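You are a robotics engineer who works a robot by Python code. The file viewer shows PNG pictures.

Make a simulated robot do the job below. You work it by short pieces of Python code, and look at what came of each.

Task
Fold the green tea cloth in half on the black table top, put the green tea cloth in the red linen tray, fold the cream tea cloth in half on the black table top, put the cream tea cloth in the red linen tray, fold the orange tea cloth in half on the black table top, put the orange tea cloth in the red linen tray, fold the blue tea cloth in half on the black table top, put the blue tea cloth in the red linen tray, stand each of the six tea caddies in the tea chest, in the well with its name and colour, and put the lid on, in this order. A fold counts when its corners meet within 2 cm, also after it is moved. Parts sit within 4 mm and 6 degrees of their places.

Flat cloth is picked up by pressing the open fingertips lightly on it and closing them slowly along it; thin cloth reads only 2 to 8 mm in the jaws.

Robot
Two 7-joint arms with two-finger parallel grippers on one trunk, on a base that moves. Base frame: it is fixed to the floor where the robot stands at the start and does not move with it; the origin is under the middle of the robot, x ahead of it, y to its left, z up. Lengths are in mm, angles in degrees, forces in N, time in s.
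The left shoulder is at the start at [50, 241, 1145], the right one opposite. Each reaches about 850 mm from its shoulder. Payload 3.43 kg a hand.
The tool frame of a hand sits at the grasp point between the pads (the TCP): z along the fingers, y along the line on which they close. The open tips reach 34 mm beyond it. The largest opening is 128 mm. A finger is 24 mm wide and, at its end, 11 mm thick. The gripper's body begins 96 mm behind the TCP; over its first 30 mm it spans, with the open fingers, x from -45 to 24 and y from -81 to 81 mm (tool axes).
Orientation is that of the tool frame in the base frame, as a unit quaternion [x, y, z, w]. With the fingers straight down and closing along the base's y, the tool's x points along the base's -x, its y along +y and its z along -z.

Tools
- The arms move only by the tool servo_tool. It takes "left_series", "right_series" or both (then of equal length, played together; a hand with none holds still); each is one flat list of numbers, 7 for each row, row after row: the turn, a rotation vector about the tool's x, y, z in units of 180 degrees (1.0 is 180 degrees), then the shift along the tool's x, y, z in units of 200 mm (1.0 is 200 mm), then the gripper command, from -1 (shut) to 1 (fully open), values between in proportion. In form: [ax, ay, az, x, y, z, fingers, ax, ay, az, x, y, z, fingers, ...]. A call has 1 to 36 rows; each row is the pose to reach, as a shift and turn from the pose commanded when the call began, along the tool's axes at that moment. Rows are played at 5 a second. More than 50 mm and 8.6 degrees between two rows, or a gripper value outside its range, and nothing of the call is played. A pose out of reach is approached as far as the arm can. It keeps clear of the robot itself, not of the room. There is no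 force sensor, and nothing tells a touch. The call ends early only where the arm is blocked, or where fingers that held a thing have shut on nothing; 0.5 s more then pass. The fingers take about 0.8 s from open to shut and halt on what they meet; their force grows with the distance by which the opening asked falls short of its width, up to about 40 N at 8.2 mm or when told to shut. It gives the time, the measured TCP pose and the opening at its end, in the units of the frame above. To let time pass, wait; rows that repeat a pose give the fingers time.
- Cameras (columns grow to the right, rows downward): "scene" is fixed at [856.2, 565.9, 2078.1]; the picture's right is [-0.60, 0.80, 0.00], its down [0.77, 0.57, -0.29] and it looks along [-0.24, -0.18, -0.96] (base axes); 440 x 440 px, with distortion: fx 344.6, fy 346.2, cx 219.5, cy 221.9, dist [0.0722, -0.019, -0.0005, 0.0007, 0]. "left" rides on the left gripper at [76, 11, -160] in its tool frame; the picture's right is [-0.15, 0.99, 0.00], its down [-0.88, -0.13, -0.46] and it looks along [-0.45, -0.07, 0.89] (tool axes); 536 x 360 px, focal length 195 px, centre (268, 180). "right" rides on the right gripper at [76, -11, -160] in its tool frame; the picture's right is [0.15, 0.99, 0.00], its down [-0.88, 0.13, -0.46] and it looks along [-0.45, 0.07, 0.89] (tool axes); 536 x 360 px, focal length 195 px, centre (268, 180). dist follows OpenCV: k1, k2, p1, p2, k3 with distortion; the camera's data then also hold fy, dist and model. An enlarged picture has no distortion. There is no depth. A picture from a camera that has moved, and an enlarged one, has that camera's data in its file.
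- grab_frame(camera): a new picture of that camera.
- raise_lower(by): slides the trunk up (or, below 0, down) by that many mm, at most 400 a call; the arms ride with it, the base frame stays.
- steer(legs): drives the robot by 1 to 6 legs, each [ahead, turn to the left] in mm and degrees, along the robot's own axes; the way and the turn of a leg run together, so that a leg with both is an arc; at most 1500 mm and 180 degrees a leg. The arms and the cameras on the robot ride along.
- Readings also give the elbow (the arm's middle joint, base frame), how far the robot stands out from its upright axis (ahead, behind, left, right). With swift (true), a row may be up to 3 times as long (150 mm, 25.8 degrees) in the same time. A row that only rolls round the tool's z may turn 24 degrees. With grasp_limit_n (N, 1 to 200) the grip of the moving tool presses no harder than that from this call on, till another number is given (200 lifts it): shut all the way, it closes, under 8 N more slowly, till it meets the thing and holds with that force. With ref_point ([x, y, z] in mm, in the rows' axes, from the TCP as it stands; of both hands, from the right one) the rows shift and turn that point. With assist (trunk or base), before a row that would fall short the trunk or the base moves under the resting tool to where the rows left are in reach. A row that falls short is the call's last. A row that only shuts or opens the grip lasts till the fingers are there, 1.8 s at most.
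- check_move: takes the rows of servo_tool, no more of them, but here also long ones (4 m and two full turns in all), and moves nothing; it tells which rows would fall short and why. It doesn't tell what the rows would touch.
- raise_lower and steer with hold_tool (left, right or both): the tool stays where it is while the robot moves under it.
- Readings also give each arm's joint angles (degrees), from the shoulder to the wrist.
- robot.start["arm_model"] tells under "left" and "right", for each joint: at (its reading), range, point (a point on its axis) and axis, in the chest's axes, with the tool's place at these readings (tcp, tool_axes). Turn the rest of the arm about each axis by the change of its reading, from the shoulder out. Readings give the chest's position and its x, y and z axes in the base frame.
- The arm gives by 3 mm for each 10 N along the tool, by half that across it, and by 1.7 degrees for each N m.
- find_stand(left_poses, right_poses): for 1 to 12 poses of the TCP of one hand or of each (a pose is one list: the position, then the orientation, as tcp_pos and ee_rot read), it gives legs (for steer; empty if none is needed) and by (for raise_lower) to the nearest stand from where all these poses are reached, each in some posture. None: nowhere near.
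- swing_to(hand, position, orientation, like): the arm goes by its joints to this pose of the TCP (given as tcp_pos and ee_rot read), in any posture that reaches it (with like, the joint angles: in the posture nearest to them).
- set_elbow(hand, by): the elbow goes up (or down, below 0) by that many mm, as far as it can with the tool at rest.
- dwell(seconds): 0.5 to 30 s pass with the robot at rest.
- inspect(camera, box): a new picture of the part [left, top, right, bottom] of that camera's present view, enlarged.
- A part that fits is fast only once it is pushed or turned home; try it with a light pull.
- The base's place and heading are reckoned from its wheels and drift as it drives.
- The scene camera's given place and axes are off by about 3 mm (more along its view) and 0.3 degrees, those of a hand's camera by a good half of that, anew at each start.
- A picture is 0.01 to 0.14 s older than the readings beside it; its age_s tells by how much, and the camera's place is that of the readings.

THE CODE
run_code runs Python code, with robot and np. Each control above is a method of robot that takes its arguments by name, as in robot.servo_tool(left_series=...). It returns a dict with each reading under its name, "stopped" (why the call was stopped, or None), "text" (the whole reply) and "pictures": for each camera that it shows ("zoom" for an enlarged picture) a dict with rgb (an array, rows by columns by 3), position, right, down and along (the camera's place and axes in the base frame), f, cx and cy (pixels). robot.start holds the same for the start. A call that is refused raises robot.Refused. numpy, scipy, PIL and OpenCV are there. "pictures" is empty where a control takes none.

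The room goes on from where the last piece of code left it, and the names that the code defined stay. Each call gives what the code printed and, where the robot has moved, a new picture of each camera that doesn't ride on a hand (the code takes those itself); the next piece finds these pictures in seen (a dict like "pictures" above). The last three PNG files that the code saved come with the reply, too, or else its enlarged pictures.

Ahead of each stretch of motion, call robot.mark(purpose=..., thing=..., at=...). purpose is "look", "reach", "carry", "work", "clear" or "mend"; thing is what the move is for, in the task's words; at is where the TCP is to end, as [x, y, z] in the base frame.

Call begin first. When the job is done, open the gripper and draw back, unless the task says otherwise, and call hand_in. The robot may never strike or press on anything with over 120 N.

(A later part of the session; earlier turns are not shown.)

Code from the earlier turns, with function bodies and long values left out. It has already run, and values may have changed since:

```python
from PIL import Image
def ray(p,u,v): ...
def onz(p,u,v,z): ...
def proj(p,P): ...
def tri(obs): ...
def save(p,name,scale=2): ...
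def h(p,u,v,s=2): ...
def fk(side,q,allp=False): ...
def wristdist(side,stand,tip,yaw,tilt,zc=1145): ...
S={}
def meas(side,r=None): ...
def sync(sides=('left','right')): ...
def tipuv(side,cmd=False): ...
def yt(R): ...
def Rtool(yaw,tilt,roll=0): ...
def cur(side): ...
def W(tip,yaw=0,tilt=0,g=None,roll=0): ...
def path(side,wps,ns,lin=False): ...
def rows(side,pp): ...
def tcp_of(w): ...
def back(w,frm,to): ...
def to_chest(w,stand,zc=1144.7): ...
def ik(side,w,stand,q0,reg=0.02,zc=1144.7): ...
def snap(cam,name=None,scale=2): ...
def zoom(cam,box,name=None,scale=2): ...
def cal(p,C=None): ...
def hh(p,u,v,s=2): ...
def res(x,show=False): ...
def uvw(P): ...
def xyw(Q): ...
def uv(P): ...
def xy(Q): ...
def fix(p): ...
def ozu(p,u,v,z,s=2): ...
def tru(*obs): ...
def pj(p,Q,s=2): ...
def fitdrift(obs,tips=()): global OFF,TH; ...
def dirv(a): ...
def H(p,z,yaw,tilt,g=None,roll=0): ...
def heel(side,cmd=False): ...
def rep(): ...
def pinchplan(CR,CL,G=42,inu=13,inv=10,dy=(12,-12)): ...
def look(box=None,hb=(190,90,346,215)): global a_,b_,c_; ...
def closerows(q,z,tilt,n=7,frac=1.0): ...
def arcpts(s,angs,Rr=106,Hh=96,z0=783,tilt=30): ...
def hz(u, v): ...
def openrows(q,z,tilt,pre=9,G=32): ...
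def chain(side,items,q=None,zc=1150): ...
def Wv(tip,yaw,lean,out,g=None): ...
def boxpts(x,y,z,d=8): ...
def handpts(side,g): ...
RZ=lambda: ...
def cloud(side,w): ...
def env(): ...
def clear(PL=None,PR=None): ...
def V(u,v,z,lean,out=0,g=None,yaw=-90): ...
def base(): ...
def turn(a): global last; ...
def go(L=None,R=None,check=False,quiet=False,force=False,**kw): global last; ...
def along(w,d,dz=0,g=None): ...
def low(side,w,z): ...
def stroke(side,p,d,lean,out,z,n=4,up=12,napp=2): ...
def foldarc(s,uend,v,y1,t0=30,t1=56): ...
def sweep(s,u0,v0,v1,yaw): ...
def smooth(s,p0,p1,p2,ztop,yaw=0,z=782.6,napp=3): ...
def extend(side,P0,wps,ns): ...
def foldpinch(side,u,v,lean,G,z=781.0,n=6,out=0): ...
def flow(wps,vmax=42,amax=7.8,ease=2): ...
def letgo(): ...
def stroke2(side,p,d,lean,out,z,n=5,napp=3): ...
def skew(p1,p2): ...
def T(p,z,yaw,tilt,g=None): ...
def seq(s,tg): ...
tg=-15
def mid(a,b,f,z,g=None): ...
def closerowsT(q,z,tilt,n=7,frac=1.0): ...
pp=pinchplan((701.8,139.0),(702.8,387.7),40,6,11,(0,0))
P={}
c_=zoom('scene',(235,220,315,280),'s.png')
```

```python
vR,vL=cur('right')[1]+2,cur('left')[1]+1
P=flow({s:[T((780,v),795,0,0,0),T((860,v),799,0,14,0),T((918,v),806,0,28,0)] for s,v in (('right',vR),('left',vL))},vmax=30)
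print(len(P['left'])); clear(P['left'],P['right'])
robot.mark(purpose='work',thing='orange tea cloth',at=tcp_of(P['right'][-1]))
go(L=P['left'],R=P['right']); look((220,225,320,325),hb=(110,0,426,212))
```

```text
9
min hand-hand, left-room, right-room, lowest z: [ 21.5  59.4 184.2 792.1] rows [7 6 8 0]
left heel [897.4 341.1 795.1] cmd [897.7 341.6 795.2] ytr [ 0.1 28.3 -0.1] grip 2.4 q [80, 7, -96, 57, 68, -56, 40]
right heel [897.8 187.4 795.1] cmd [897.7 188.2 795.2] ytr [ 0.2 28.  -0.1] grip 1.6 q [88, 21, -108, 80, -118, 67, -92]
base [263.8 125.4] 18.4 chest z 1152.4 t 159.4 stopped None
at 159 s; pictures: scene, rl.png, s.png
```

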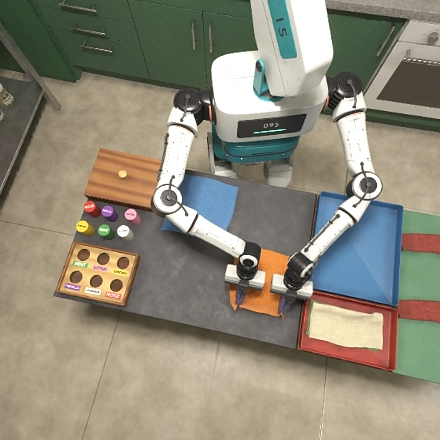

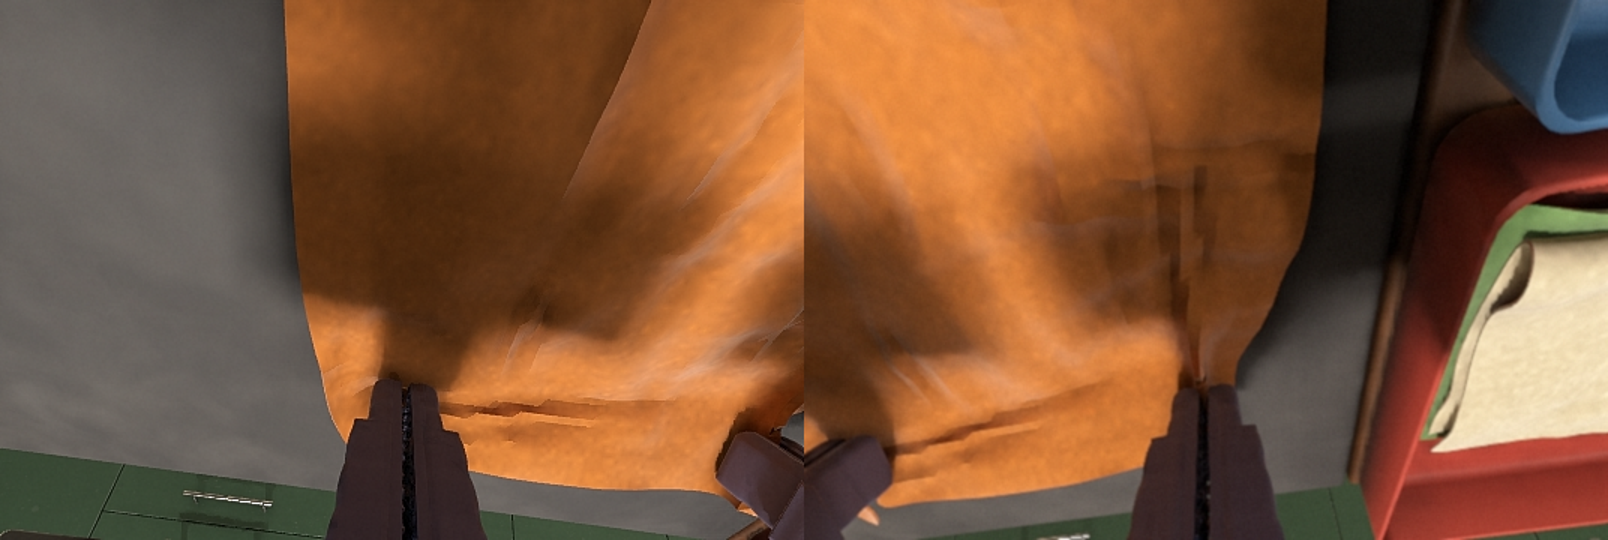

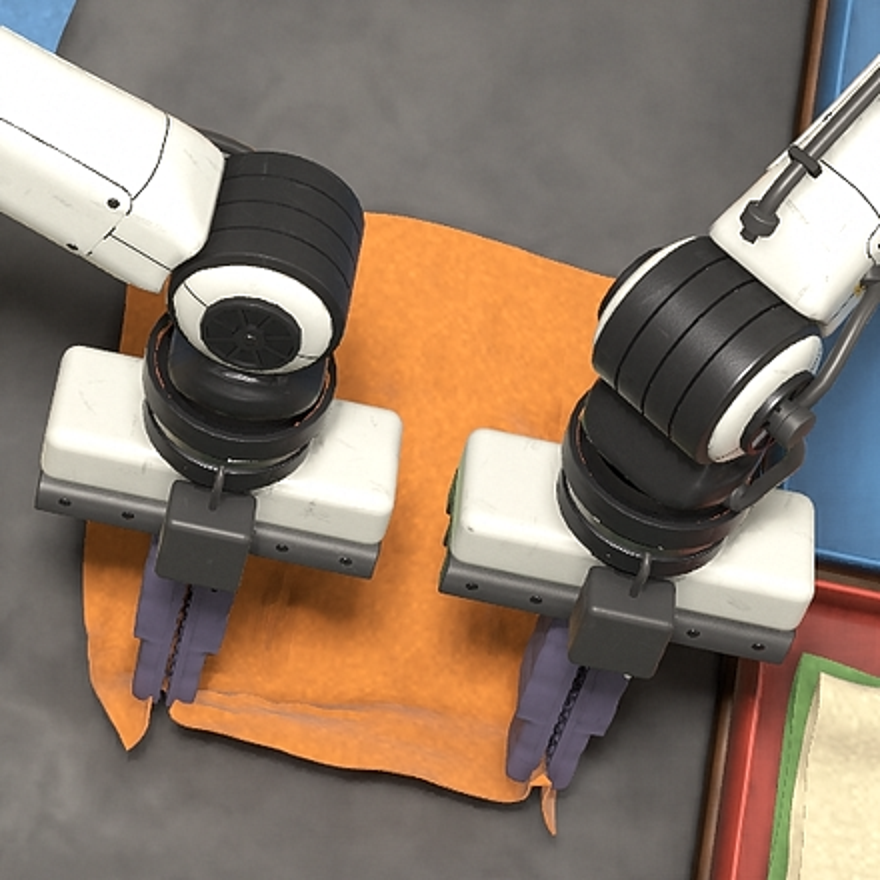

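```python
for p in [(365,212),(420,218),(500,240),(610,275),(122,330),(85,560)]: print(p,ozu(c_,*p,784))
fr=snap('right','fr.png'); fl=snap('left','fl.png')
```

```text
(365, 212) [690.5 236.2 784. ]
(420, 218) [688.4 260.1 784. ]
(500, 240) [691.  295.6 784. ]
(610, 275) [696.8 344.4 784. ]
(122, 330) [762.7 142.7 784. ]
(85, 560) [861.8 146.1 784. ]
at 159 s; pictures: fr.png, fl.png
```

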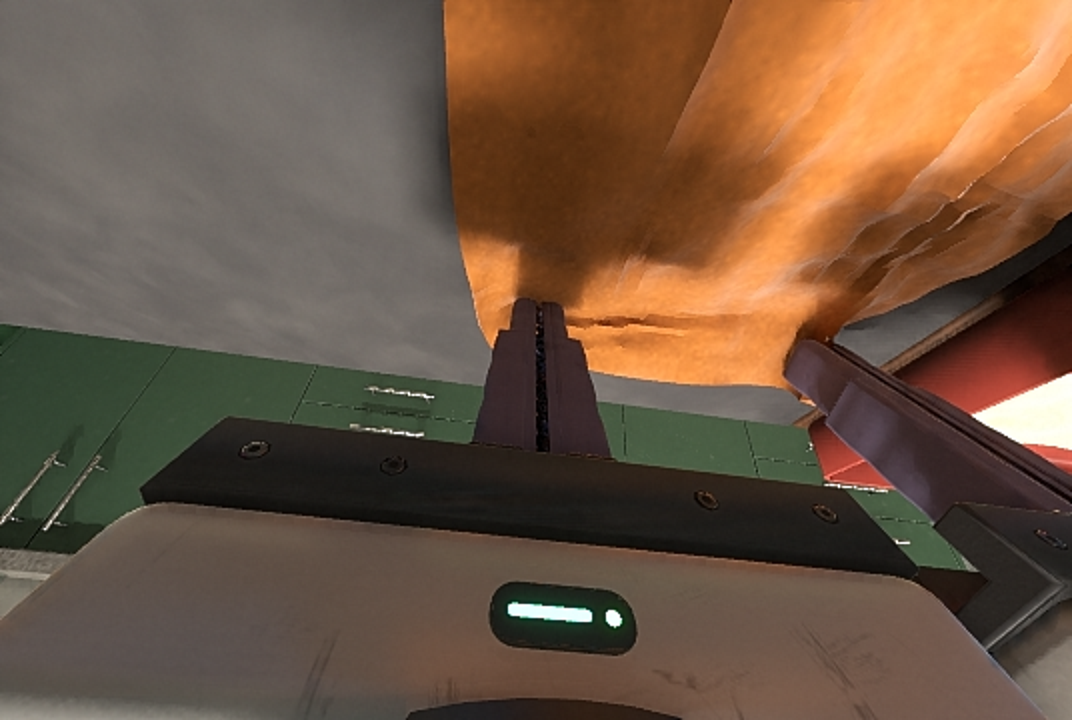

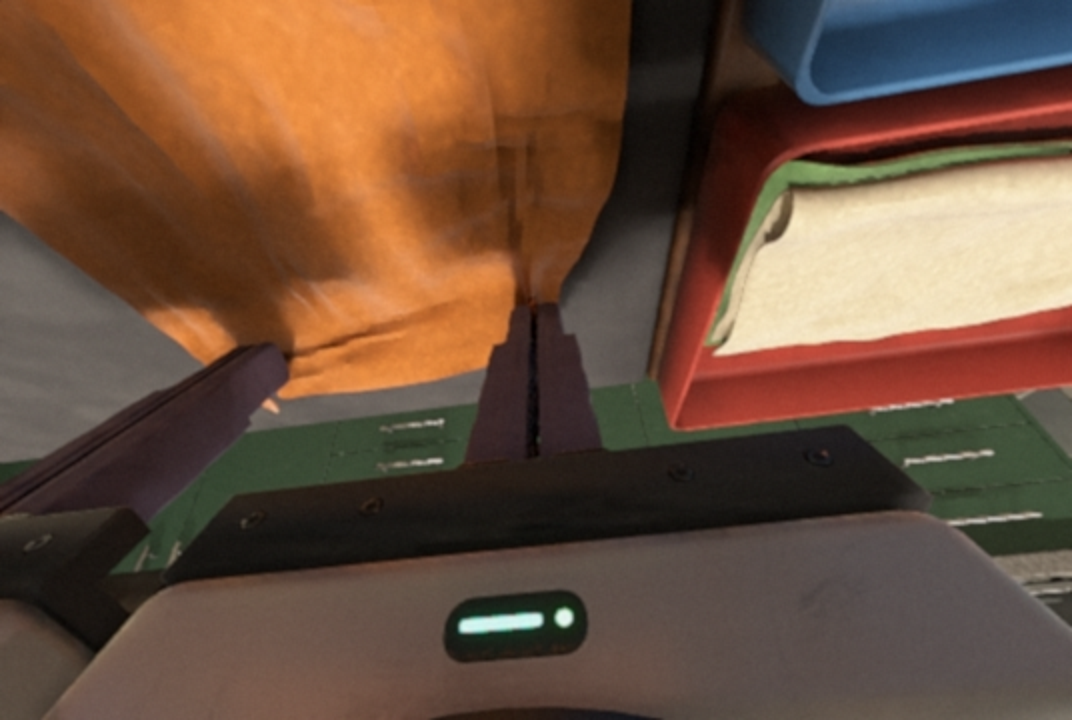

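```python
P={}
for s,v,y1 in (('right',186,4),('left',341,-3)):
    h=heel(s,True); d=h[0]-756
    pts=[(0.05,808),(0.24,842),(0.50,862),(0.76,857),(0.91,836),(1.0,818)]
    P[s]=[H((h[0]-f*d,h[1]+(v-h[1])*min(1,f*3)),z,y1*f,28+(57-28)*min(1,f*1.2),0) for f,z in pts]
P=flow(P,vmax=24,amax=6); print(len(P['left'])); clear(P['left'],P['right'])
robot.mark(purpose='work',thing='orange tea cloth',at=tcp_of(P['right'][-1]))
go(L=P['left'],R=P['right']); look((220,225,320,325),hb=(90,20,446,259))
```

```text
11
min hand-hand, left-room, right-room, lowest z: [ 21.7  46.8 185.4 802.4] rows [ 0 10 10  0]
left heel [756.  341.2 817.7] cmd [756. 341. 818.] ytr [-3.1 57.2 -0. ] grip 2.4 q [70, 38, -104, 118, 2, -61, 89]
right heel [755.8 185.  817.6] cmd [756. 186. 818.] ytr [ 3.9 57.1 -0.1] grip 1.6 q [88, 11, -125, 119, -153, 100, -44]
base [263.8 125.4] 18.4 chest z 1151.5 t 162.0 stopped None
at 162 s; pictures: scene, rl.png, s.png
```

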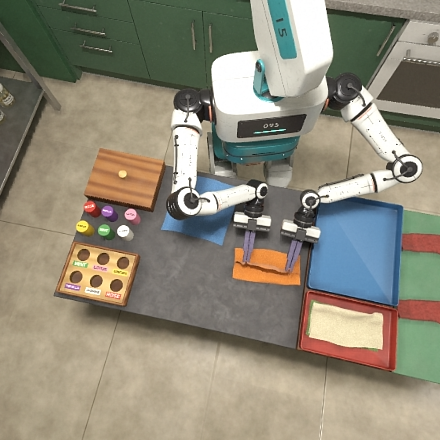

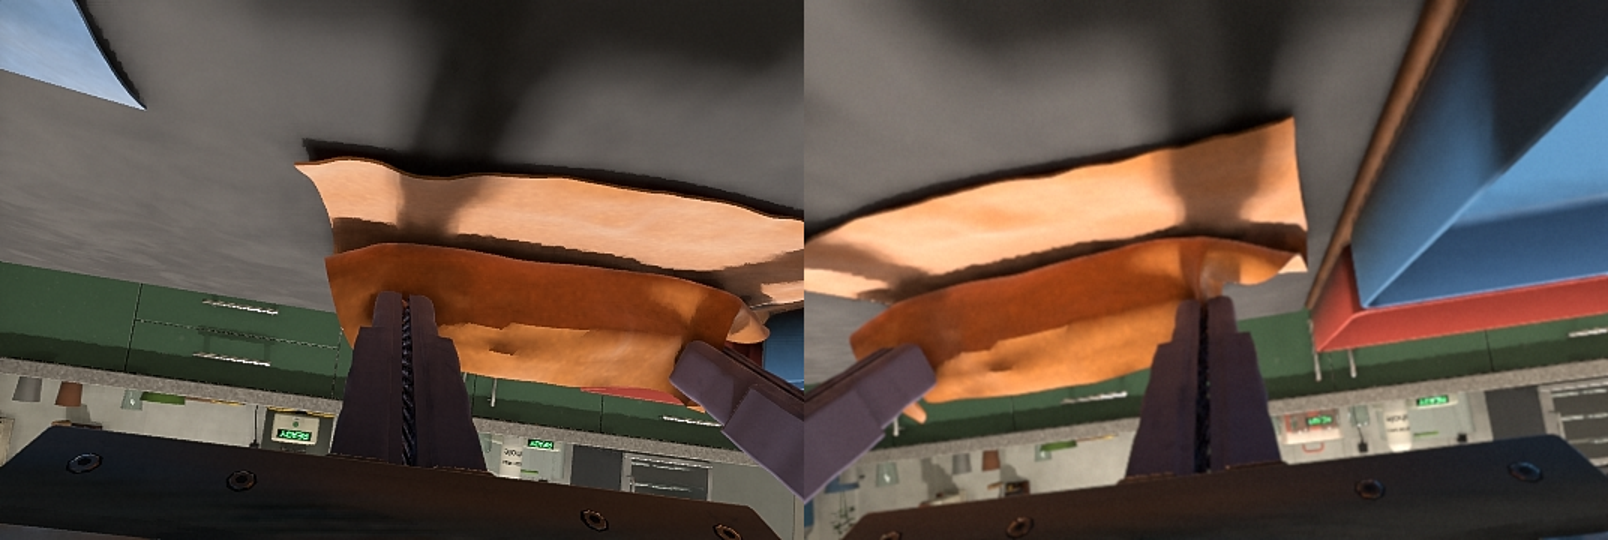

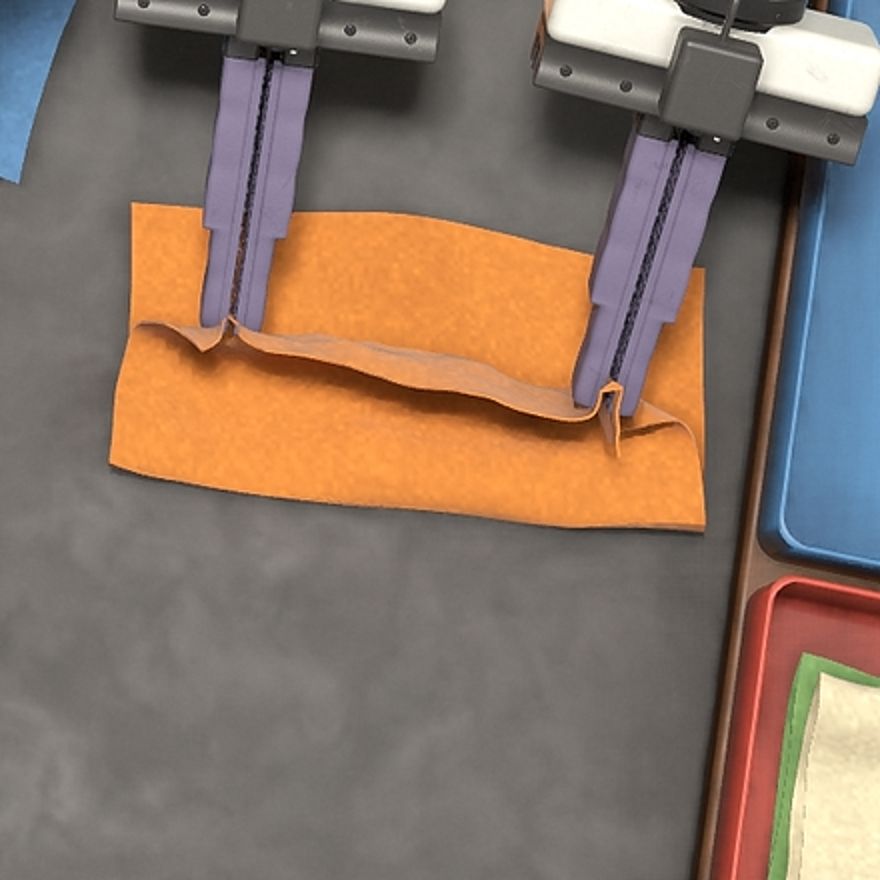

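```python
print('near R',tru(hz(294,165),(c_,132,202)),'near L',tru(hz(1293,117),(c_,705,269)))
for p in [(110,463),(250,495),(400,510),(560,527),(705,530)]: print('fold',p,ozu(c_,*p,790))
print('J base R',tru(hz(326,258),(c_,135,328)))
for p in [(206,351),(420,388),(619,457)]: print('hem',p,[ozu(c_,*p,z) for z in (830,845)])
print('flap R tip',tru(hz(918,422),(c_,206,351)))
```

```text
near R (array([708.2, 136. , 791.5]), [0.3779999185016254, 0.3779999185017078]) near L (array([686.2, 383.4, 785. ]), [0.5387971386794016, 0.5387971386794447])
fold (110, 463) [820.6 148.6 790. ]
fold (250, 495) [822.  208.8 790. ]
fold (400, 510) [815.4 271.6 790. ]
fold (560, 527) [808.9 338.4 790. ]
fold (705, 530) [797.9 397.9 790. ]
J base R (array([764.6, 147.5, 803.9]), [0.5693065352804709, 0.5693065352804513])
hem (206, 351) [array([773.3, 178.7, 830. ]), array([776.2, 178.3, 845. ])]
hem (420, 388) [array([770.7, 267.7, 830. ]), array([773.6, 266.3, 845. ])]
hem (619, 457) [array([782.4, 351.9, 830. ]), array([785.2, 349.5, 845. ])]
flap R tip (array([777.6, 177.3, 855.6]), [0.9879317358667524, 0.9879317358666587])
at 162 s; pictures: none, as the robot has not moved
```

```python
P={}
for s,v,y1,du,sg in (('right',186,4,-4,-1),('left',341,-3,-15,1)):
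    P[s]=path(s,[H((756+du,v),813,y1,57,0),H((756+du-2,v+sg*3),813,y1,57,18),H((756+du-7,v+sg*8),814,y1,56,36),H((756+du-32,v+sg*10),829,y1,46,36),H((756+du-58,v+sg*10),858,y1,26,36)],[2,2,2,2,4])
clear(P['left'],P['right'])
robot.mark(purpose='clear',thing='orange tea cloth',at=tcp_of(P['right'][-1]))
go(L=P['left'],R=P['right']); look((220,225,320,325),hb=(130,20,406,205))
```

```text
min hand-hand, left-room, right-room, lowest z: [ 34.8  33.9 184.  812.6] rows [0 5 1 1]
left heel [682.9 351.1 857.3] cmd [683. 351. 858.] ytr [-3.4 26.   0.3] grip 35.6 q [91, 37, -100, 120, 62, -70, 67]
right heel [693.5 175.  857.5] cmd [694. 176. 858.] ytr [ 4.2 25.8 -0.1] grip 36.0 q [96, 24, -105, 123, -116, 87, -64]
base [263.9 125.3] 18.4 chest z 1151.3 t 164.9 stopped None
at 165 s; pictures: scene, rl.png, s.png
```

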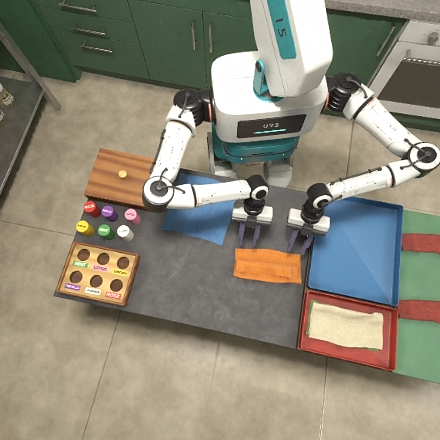

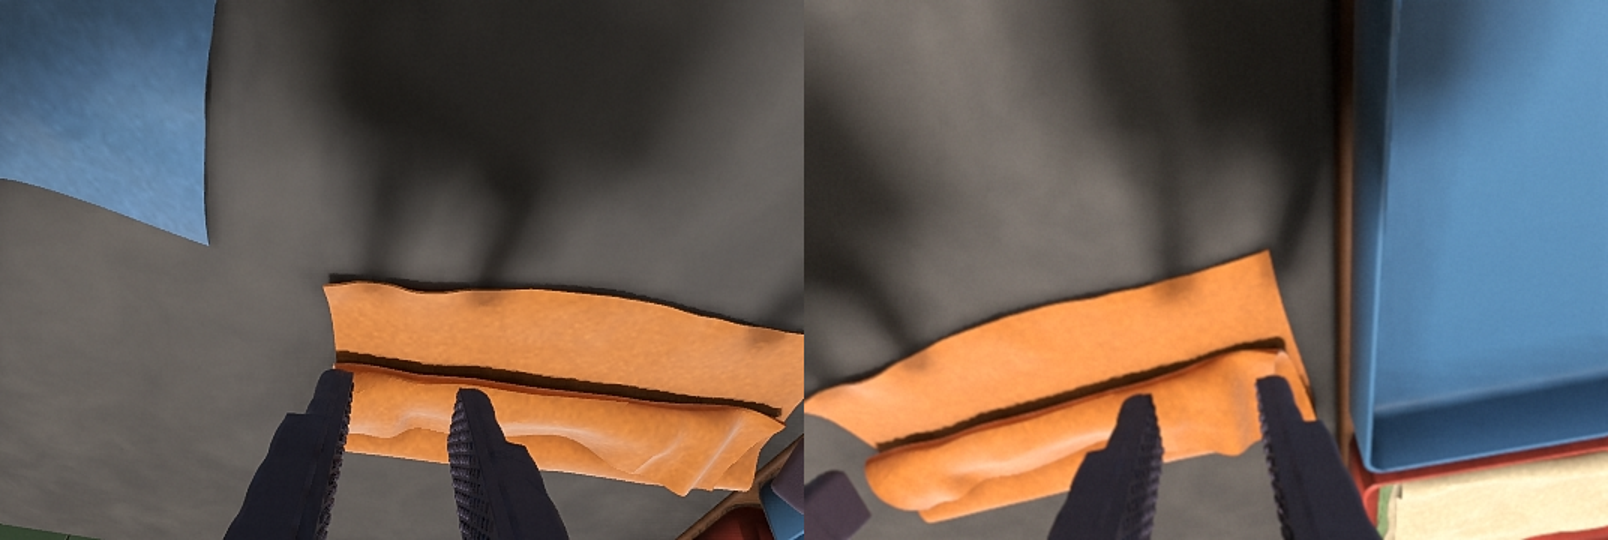

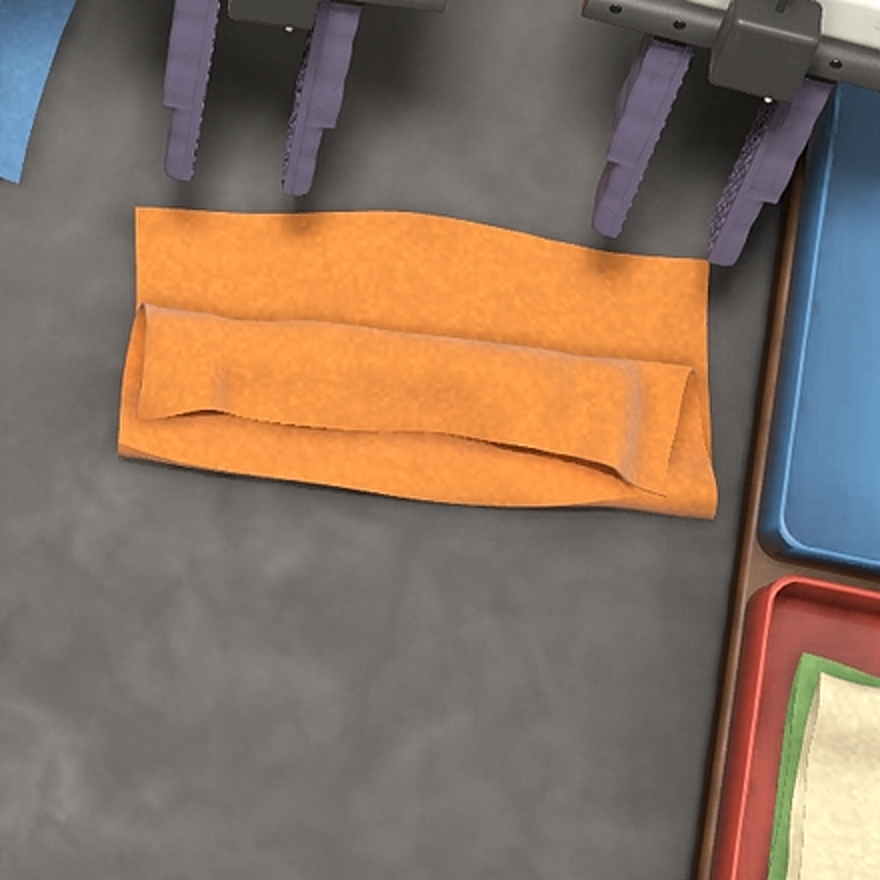

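```python
zr=zoom('right',(225,125,405,205),'zr.png'); zl=zoom('left',(135,125,315,205),'zl.png'); zs=zoom('scene',(230,245,305,290),'zs.png')
for p in (zr,zl,zs): print(p['rgb'].shape,uv(p['position']))
```

```text
(360, 536, 3) [ 552.3  153.8 1003.7]
(360, 536, 3) [ 540.6  370.3 1002.7]
(440, 440, 3) [1022.4  130.  2078.1]
at 165 s; pictures: zr.png, zl.png, zs.png
```

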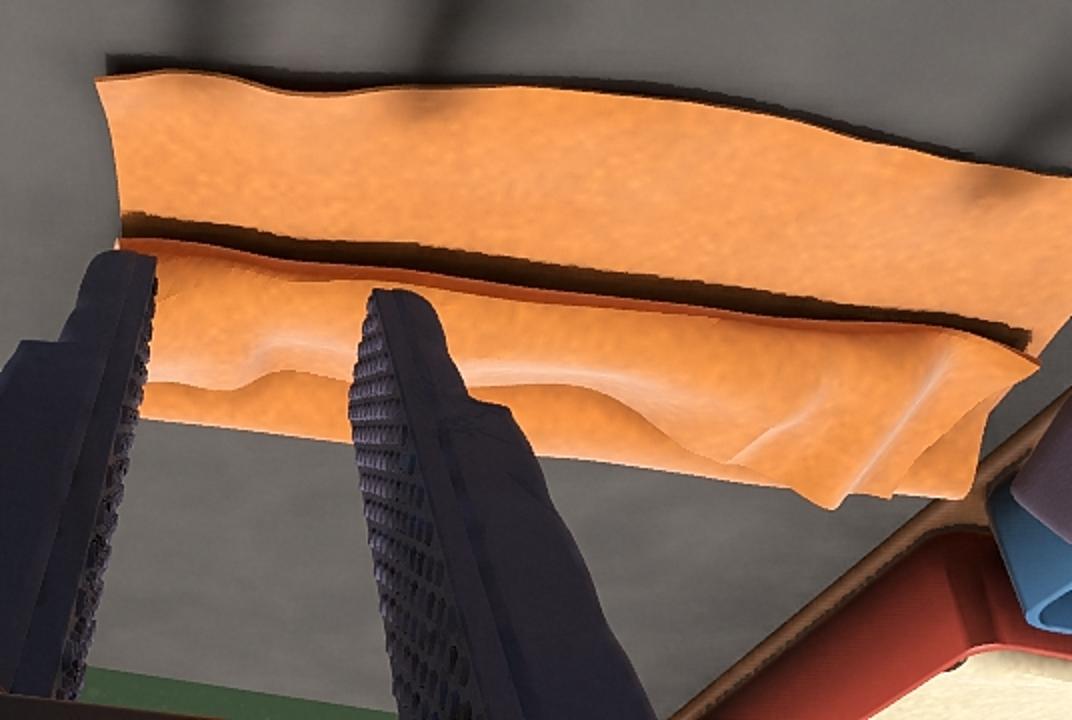

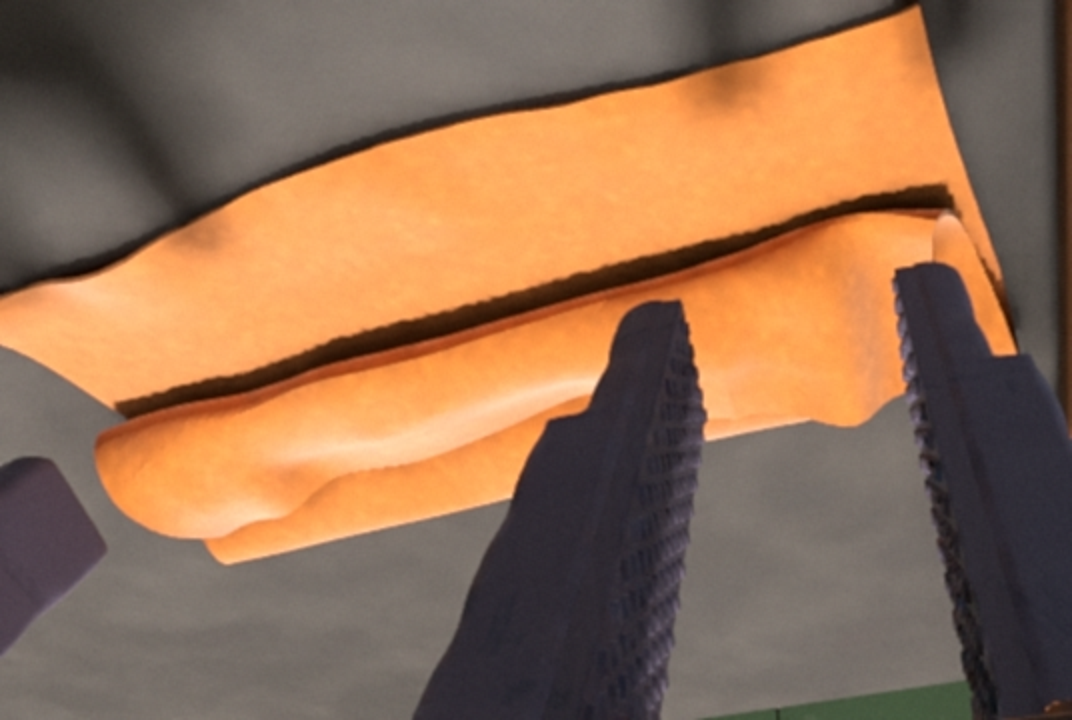

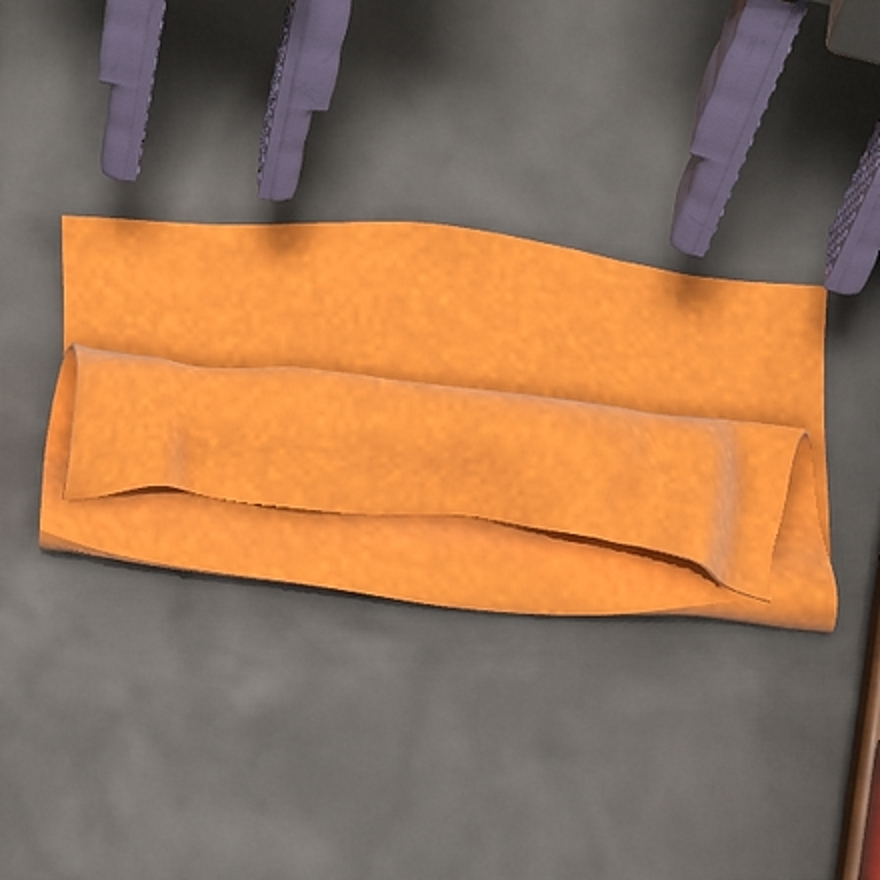

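```python
def curve3d(pa,ptsa,pb,ptsb):
    sc=np.array(ptsb,float); t=np.linspace(0,len(sc)-1,300); scs=np.c_[np.interp(t,range(len(sc)),sc[:,0]),np.interp(t,range(len(sc)),sc[:,1])]
    fa,fb=fix(pa),fix(pb); rb=[ray(fb,(q[0]+.5)/2,(q[1]+.5)/2) for q in scs]
    for p in ptsa:
        o1,d1=ray(fa,(p[0]+.5)/2,(p[1]+.5)/2); e=[]
        for o2,d2 in rb:
            n=np.cross(d1,d2); e.append(abs((o2-o1)@n/np.linalg.norm(n)))
        k=int(np.argmin(e)); r=tru((pa,*p),(pb,*scs[k])); print(p,r[0],round(r[1][0],1))
edge=[(63,498),(110,494),(150,486),(180,487),(230,500),(300,510),(380,515),(470,516),(560,532),(640,548),(700,563),(722,583),(769,601)]
print('edge, right cam'); curve3d(zr,[(150,382),(225,390),(290,371),(345,380),(480,387),(560,384),(620,400),(680,440),(730,462),(790,488),(832,509),(888,498)],zs,edge)
print('edge, left cam'); curve3d(zl,[(240,527),(290,515),(330,480),(400,466),(500,430),(580,396),(810,421),(850,427),(900,396)],zs,edge)
fold=[(40,548),(110,561),(200,572),(300,584),(420,605),(540,614),(620,615),(720,620),(832,631)]
print('fold'); curve3d(zr,[(145,418),(340,442),(545,456),(700,475),(780,486),(960,498)],zs,fold)
curve3d(zl,[(228,563),(400,522),(505,498),(715,438),(800,422)],zs,fold)
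print('crease R',tru((zr,118,240),(zs,74,345)),'L',tru((zl,948,212),(zs,806,430)))
print('near R',tru((zr,95,80),(zs,62,215)),'L',tru((zl,919,5),(zs,826,288)))
```

```text
edge, right cam
(150, 382) [799.6 161.5 797.8] 0.1
(225, 390) [792.6 181.8 801.6] 0.1
(290, 371) [789.9 198.8 793. ] 0.0
(345, 380) [789.9 214.3 792.5] 0.1
(480, 387) [785.4 251.9 789.8] 0.1
(560, 384) [780.9 274.1 787.2] 0.1
(620, 400) [779.4 290.8 790.3] 0.0
(680, 440) [780.7 308.  799.7] 0.1
(730, 462) [781.3 322.2 803.8] 0.1
(790, 488) [782.3 340.  808.2] 0.1
(832, 509) [783.6 352.5 811.9] 0.0
(888, 498) [788.5 376.3 800. ] 0.1
edge, left cam
(240, 527) [798.5 165.4 799.1] 0.1
(290, 515) [792.1 185.9 802.9] 0.0
(330, 480) [790.  198.  794.1] 0.1
(400, 466) [789.8 219.6 793.6] 0.1
(500, 430) [785.6 251.8 790.4] 0.0
(580, 396) [780.3 277.5 787.6] 0.0
(810, 421) [782.5 341.6 808.9] 0.1
(850, 427) [783.7 352.2 812.4] 0.1
(900, 396) [787.2 366.3 801.9] 0.1
fold
(145, 418) [817.8 162.4 796.3] 0.0
(340, 442) [813.7 219.4 795.5] 0.0
(545, 456) [809.4 281.1 790.3] 0.2
(700, 475) [802.7 326.9 792.3] 0.1
(780, 486) [799.  350.3 793.9] 0.0
(960, 498) [791.6 401.6 792.6] 2.0
(228, 563) [817.6 150.7 797.9] 1.1
(400, 522) [814.7 207.8 795. ] 0.1
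(505, 498) [812.1 243.  794.7] 0.0
(715, 438) [805.6 310.5 790.7] 0.0
(800, 422) [801.  336.9 794. ] 0.2
crease R (array([751.8, 148.5, 795.4]), [1.3227287558259646, 1.3227287558260186]) L (array([731.8, 384.2, 794. ]), [1.0548014862099997, 1.05480148620993])
near R (array([710. , 137.6, 792.4]), [0.3863694998720005, 0.3863694998719457]) L (array([682.4, 384.8, 785. ]), [0.09694183279721372, 0.09694183279716376])
at 165 s; pictures: none, as the robot has not moved
```

```python
wR=[H((760,182),842,2,10,0),H((797,184),820,3,3,0),H((799,184),792,3,3,0)]
wL=[H((750,348),846,2,10,0),H((789,347),826,3,3,0),H((791,347),797,3,3,0)]
sR=[H((790,183),793,3,3,0),H((779,182),798,3,3,0),H((764,181),801,3,3,0),H((746,179),800,3,4,0),H((727,177),797,3,6,0),H((710,175),794,3,8,0)]
sL=[H((781,346),798,3,3,0),H((769,346),803,3,3,0),H((753,345),805,3,3,0),H((733,344),802,3,4,0),H((712,343),798,3,6,0),H((692,342),794,3,8,0)]
P={'right':np.vstack([path('right',wR,[3,2,3]),sR]),'left':np.vstack([path('left',wL,[3,2,3]),sL])}
clear(P['left'],P['right'])
robot.mark(purpose='mend',thing='orange tea cloth',at=tcp_of(P['right'][-1]))
go(L=P['left'],R=P['right']); look((220,225,320,325),hb=(130,20,406,205))
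```

```text
min hand-hand, left-room, right-room, lowest z: [ 31.3  53.1 195.9 792. ] rows [5 7 7 7]
left heel [692.1 342.1 793.6] cmd [692. 342. 794.] ytr [ 3.1  8.2 -0.2] grip 0.0 q [87, 25, -101, 96, 78, -73, 59]
right heel [710.4 173.8 793.5] cmd [710. 175. 794.] ytr [3.  8.1 0.1] grip 0.0 q [88, 28, -103, 105, -104, 77, -85]
base [263.8 125.4] 18.4 chest z 1149.6 t 168.2 stopped None
at 168 s; pictures: scene, rl.png, s.png
```

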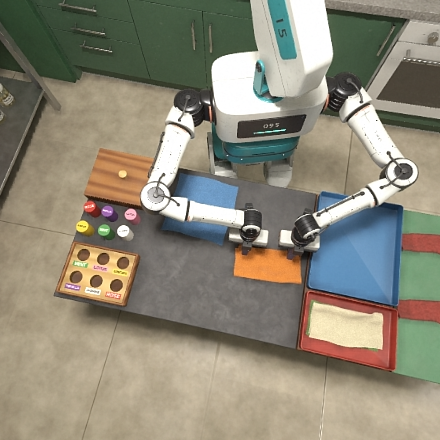

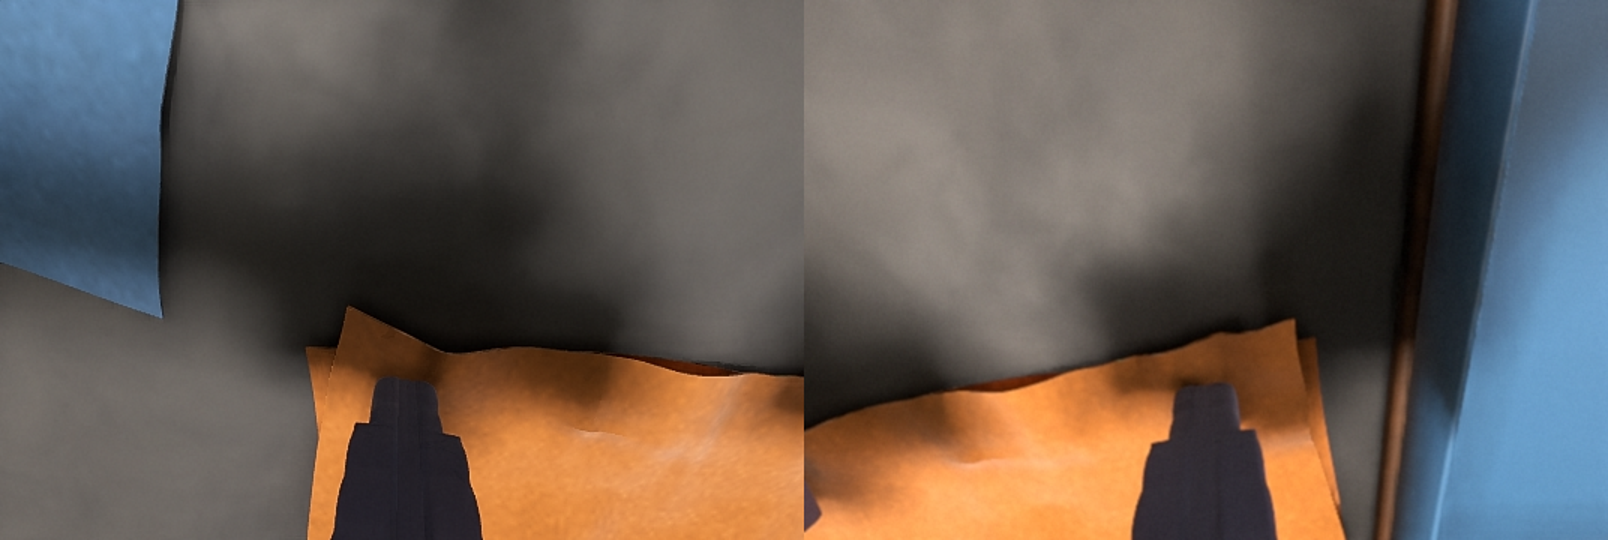

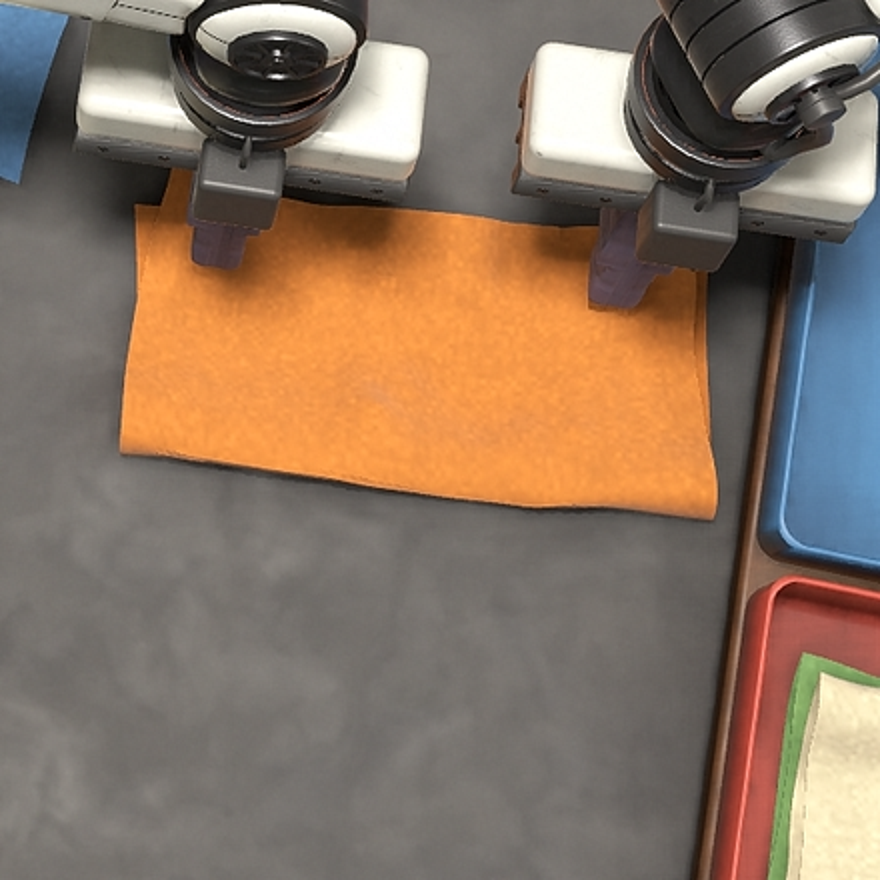

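```python
zr=zoom('right',(395,125,515,205),'zr.png'); zl=zoom('left',(25,125,145,205),'zl.png')
for p in [(348,306),(306,347),(1295,318),(1316,338)]: print(p,[ozu(*hz(*p),z) for z in (786,792,800)])
```

```text
(348, 306) [array([690.7, 149.5, 786. ]), array([688.5, 149.8, 792. ]), array([685.5, 150.2, 800. ])]
(306, 347) [array([708.6, 136.9, 786. ]), array([705.8, 137.6, 792. ]), array([702.1, 138.5, 800. ])]
(1295, 318) [array([673.8, 376.9, 786. ]), array([671.4, 376. , 792. ]), array([668.3, 374.8, 800. ])]
(1316, 338) [array([681.9, 384.2, 786. ]), array([679.2, 383.1, 792. ]), array([675.7, 381.6, 800. ])]
at 168 s; pictures: zr.png, zl.png
```

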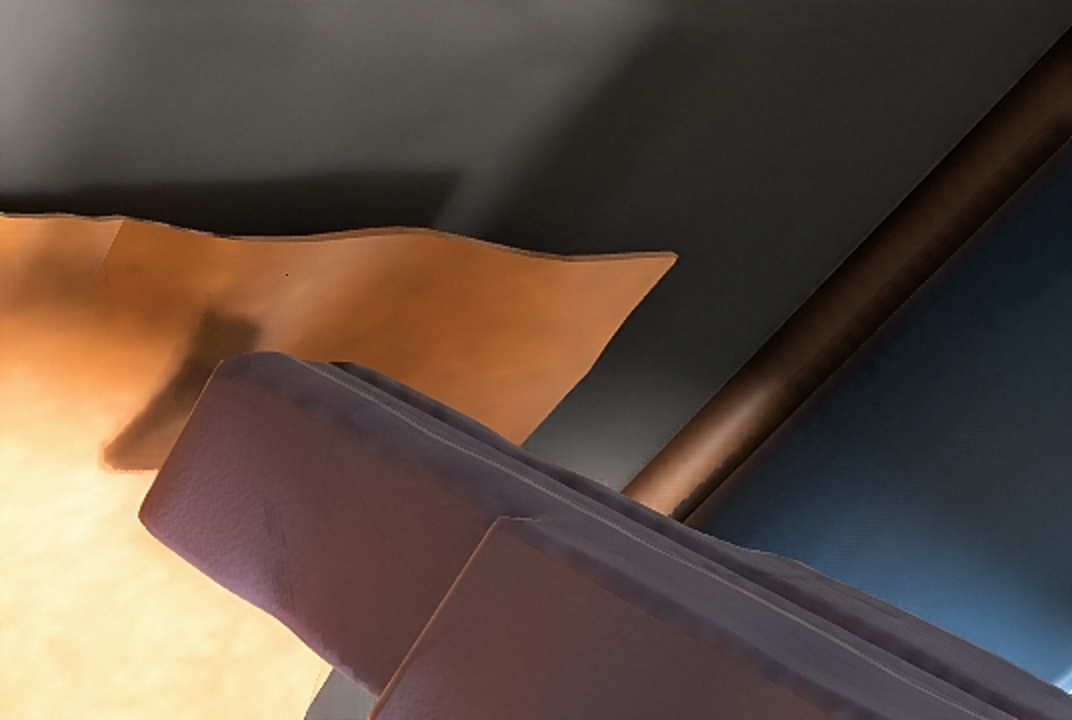

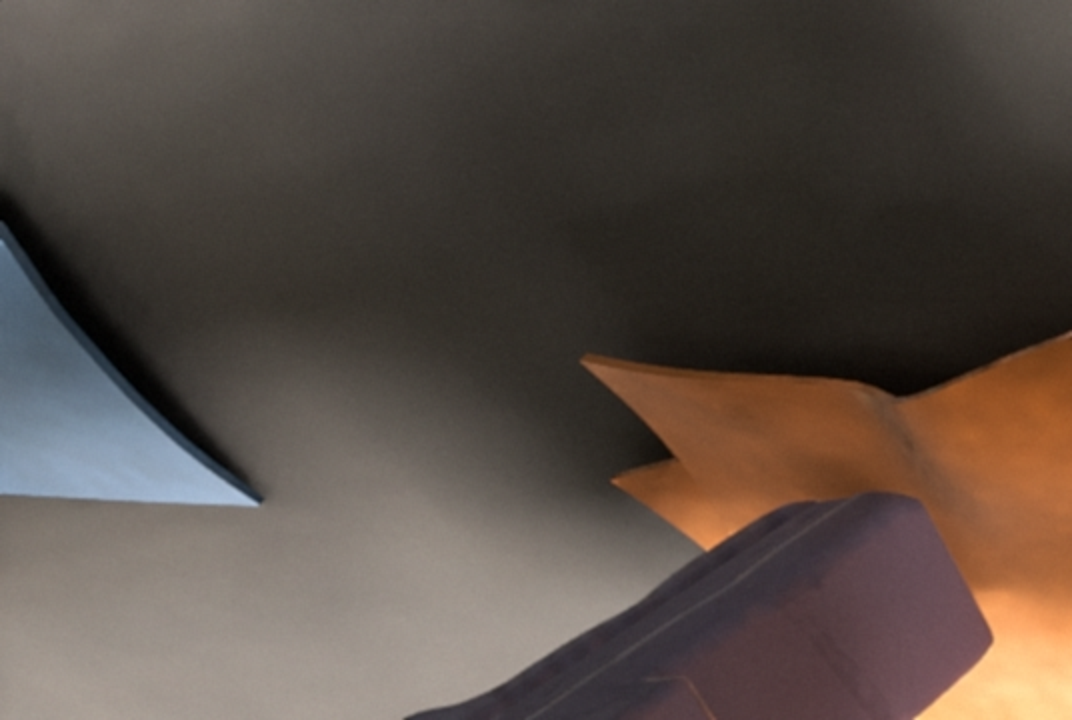

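```python
tR=tru(hz(348,306),(zl,583,358)); bR=tru(hz(306,347),(zl,612,482),(c_,135,205)); tL=tru(hz(1295,318),(zr,677,256))
print(tR,bR,tL); print(tR[0]-bR[0],np.linalg.norm(tR[0]-bR[0]), tL[0]-[682.3,384.5,785.3],np.linalg.norm(tL[0]-[682.3,384.5,785.3]))
for p in [(120,452),(250,467),(400,490),(560,507),(715,518)]: print('fold',p,ozu(c_,*p,792))
```

```text
(array([690.3, 149.6, 787.7]), [0.201269603958726, 0.2012696039588557]) (array([708.9, 137.7, 785.1]), [0.9334419449404933, 1.4237920980684156, 1.1031889588826158]) (array([671.4, 375.9, 792.6]), [0.1847959347772652, 0.18479593477739262])
[-18.6  11.9   2.6] 22.253321390560238 [-10.9  -8.6   7.3] 15.708379187244638
fold (120, 452) [815.5 151.9 792. ]
fold (250, 467) [810.7 206.7 792. ]
fold (400, 490) [807.5 270.1 792. ]
fold (560, 507) [801.  336.8 792. ]
fold (715, 518) [792.5 401.  792. ]
at 168 s; pictures: none, as the robot has not moved
```

```python
P={}
for s,p0,p1 in (('right',(711,168),(720,158)),('left',(694,355),(695,360))):
    p0=np.array(p0,float); a=path(s,[H(p0,790,3,12,0),H(p0,783.0,3,12,0)],[1,2])
    P[s]=np.vstack([a,[H(p0+(np.array(p1)-p0)*k/4,783.0,3,12,0) for k in (1,2,3,4)],[H(p1,789,3,12,0),H(p1,803,0,12,0),H(np.array(p1)+[8,0],825,-5,10,0)]])
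clear(P['left'],P['right'])
robot.mark(purpose='work',thing='orange tea cloth',at=tcp_of(P['right'][-1]))
go(L=P['left'],R=P['right']); look((220,225,320,325),hb=(190,80,346,185))
zr=zoom('right',(365,115,485,195),'zr.png'); zl=zoom('left',(45,125,165,205),'zl.png'); Image.open('rl.png').save('rl.png')
```

```text
min hand-hand, left-room, right-room, lowest z: [ 55.7  41.1 206.8 782.9] rows [0 7 2 2]
left heel [703.6 359.3 824.5] cmd [703. 360. 825.] ytr [-5.  10.1 -0.1] grip 0.0 q [89, 28, -99, 97, 80, -73, 48]
right heel [727.6 156.9 825.2] cmd [728. 158. 825.] ytr [-4.8  9.7  0.1] grip 0.0 q [91, 31, -102, 107, -102, 80, -79]
base [263.8 125.4] 18.4 chest z 1151.2 t 170.7 stopped None
at 171 s; pictures: scene, zr.png, zl.png, rl.png
```

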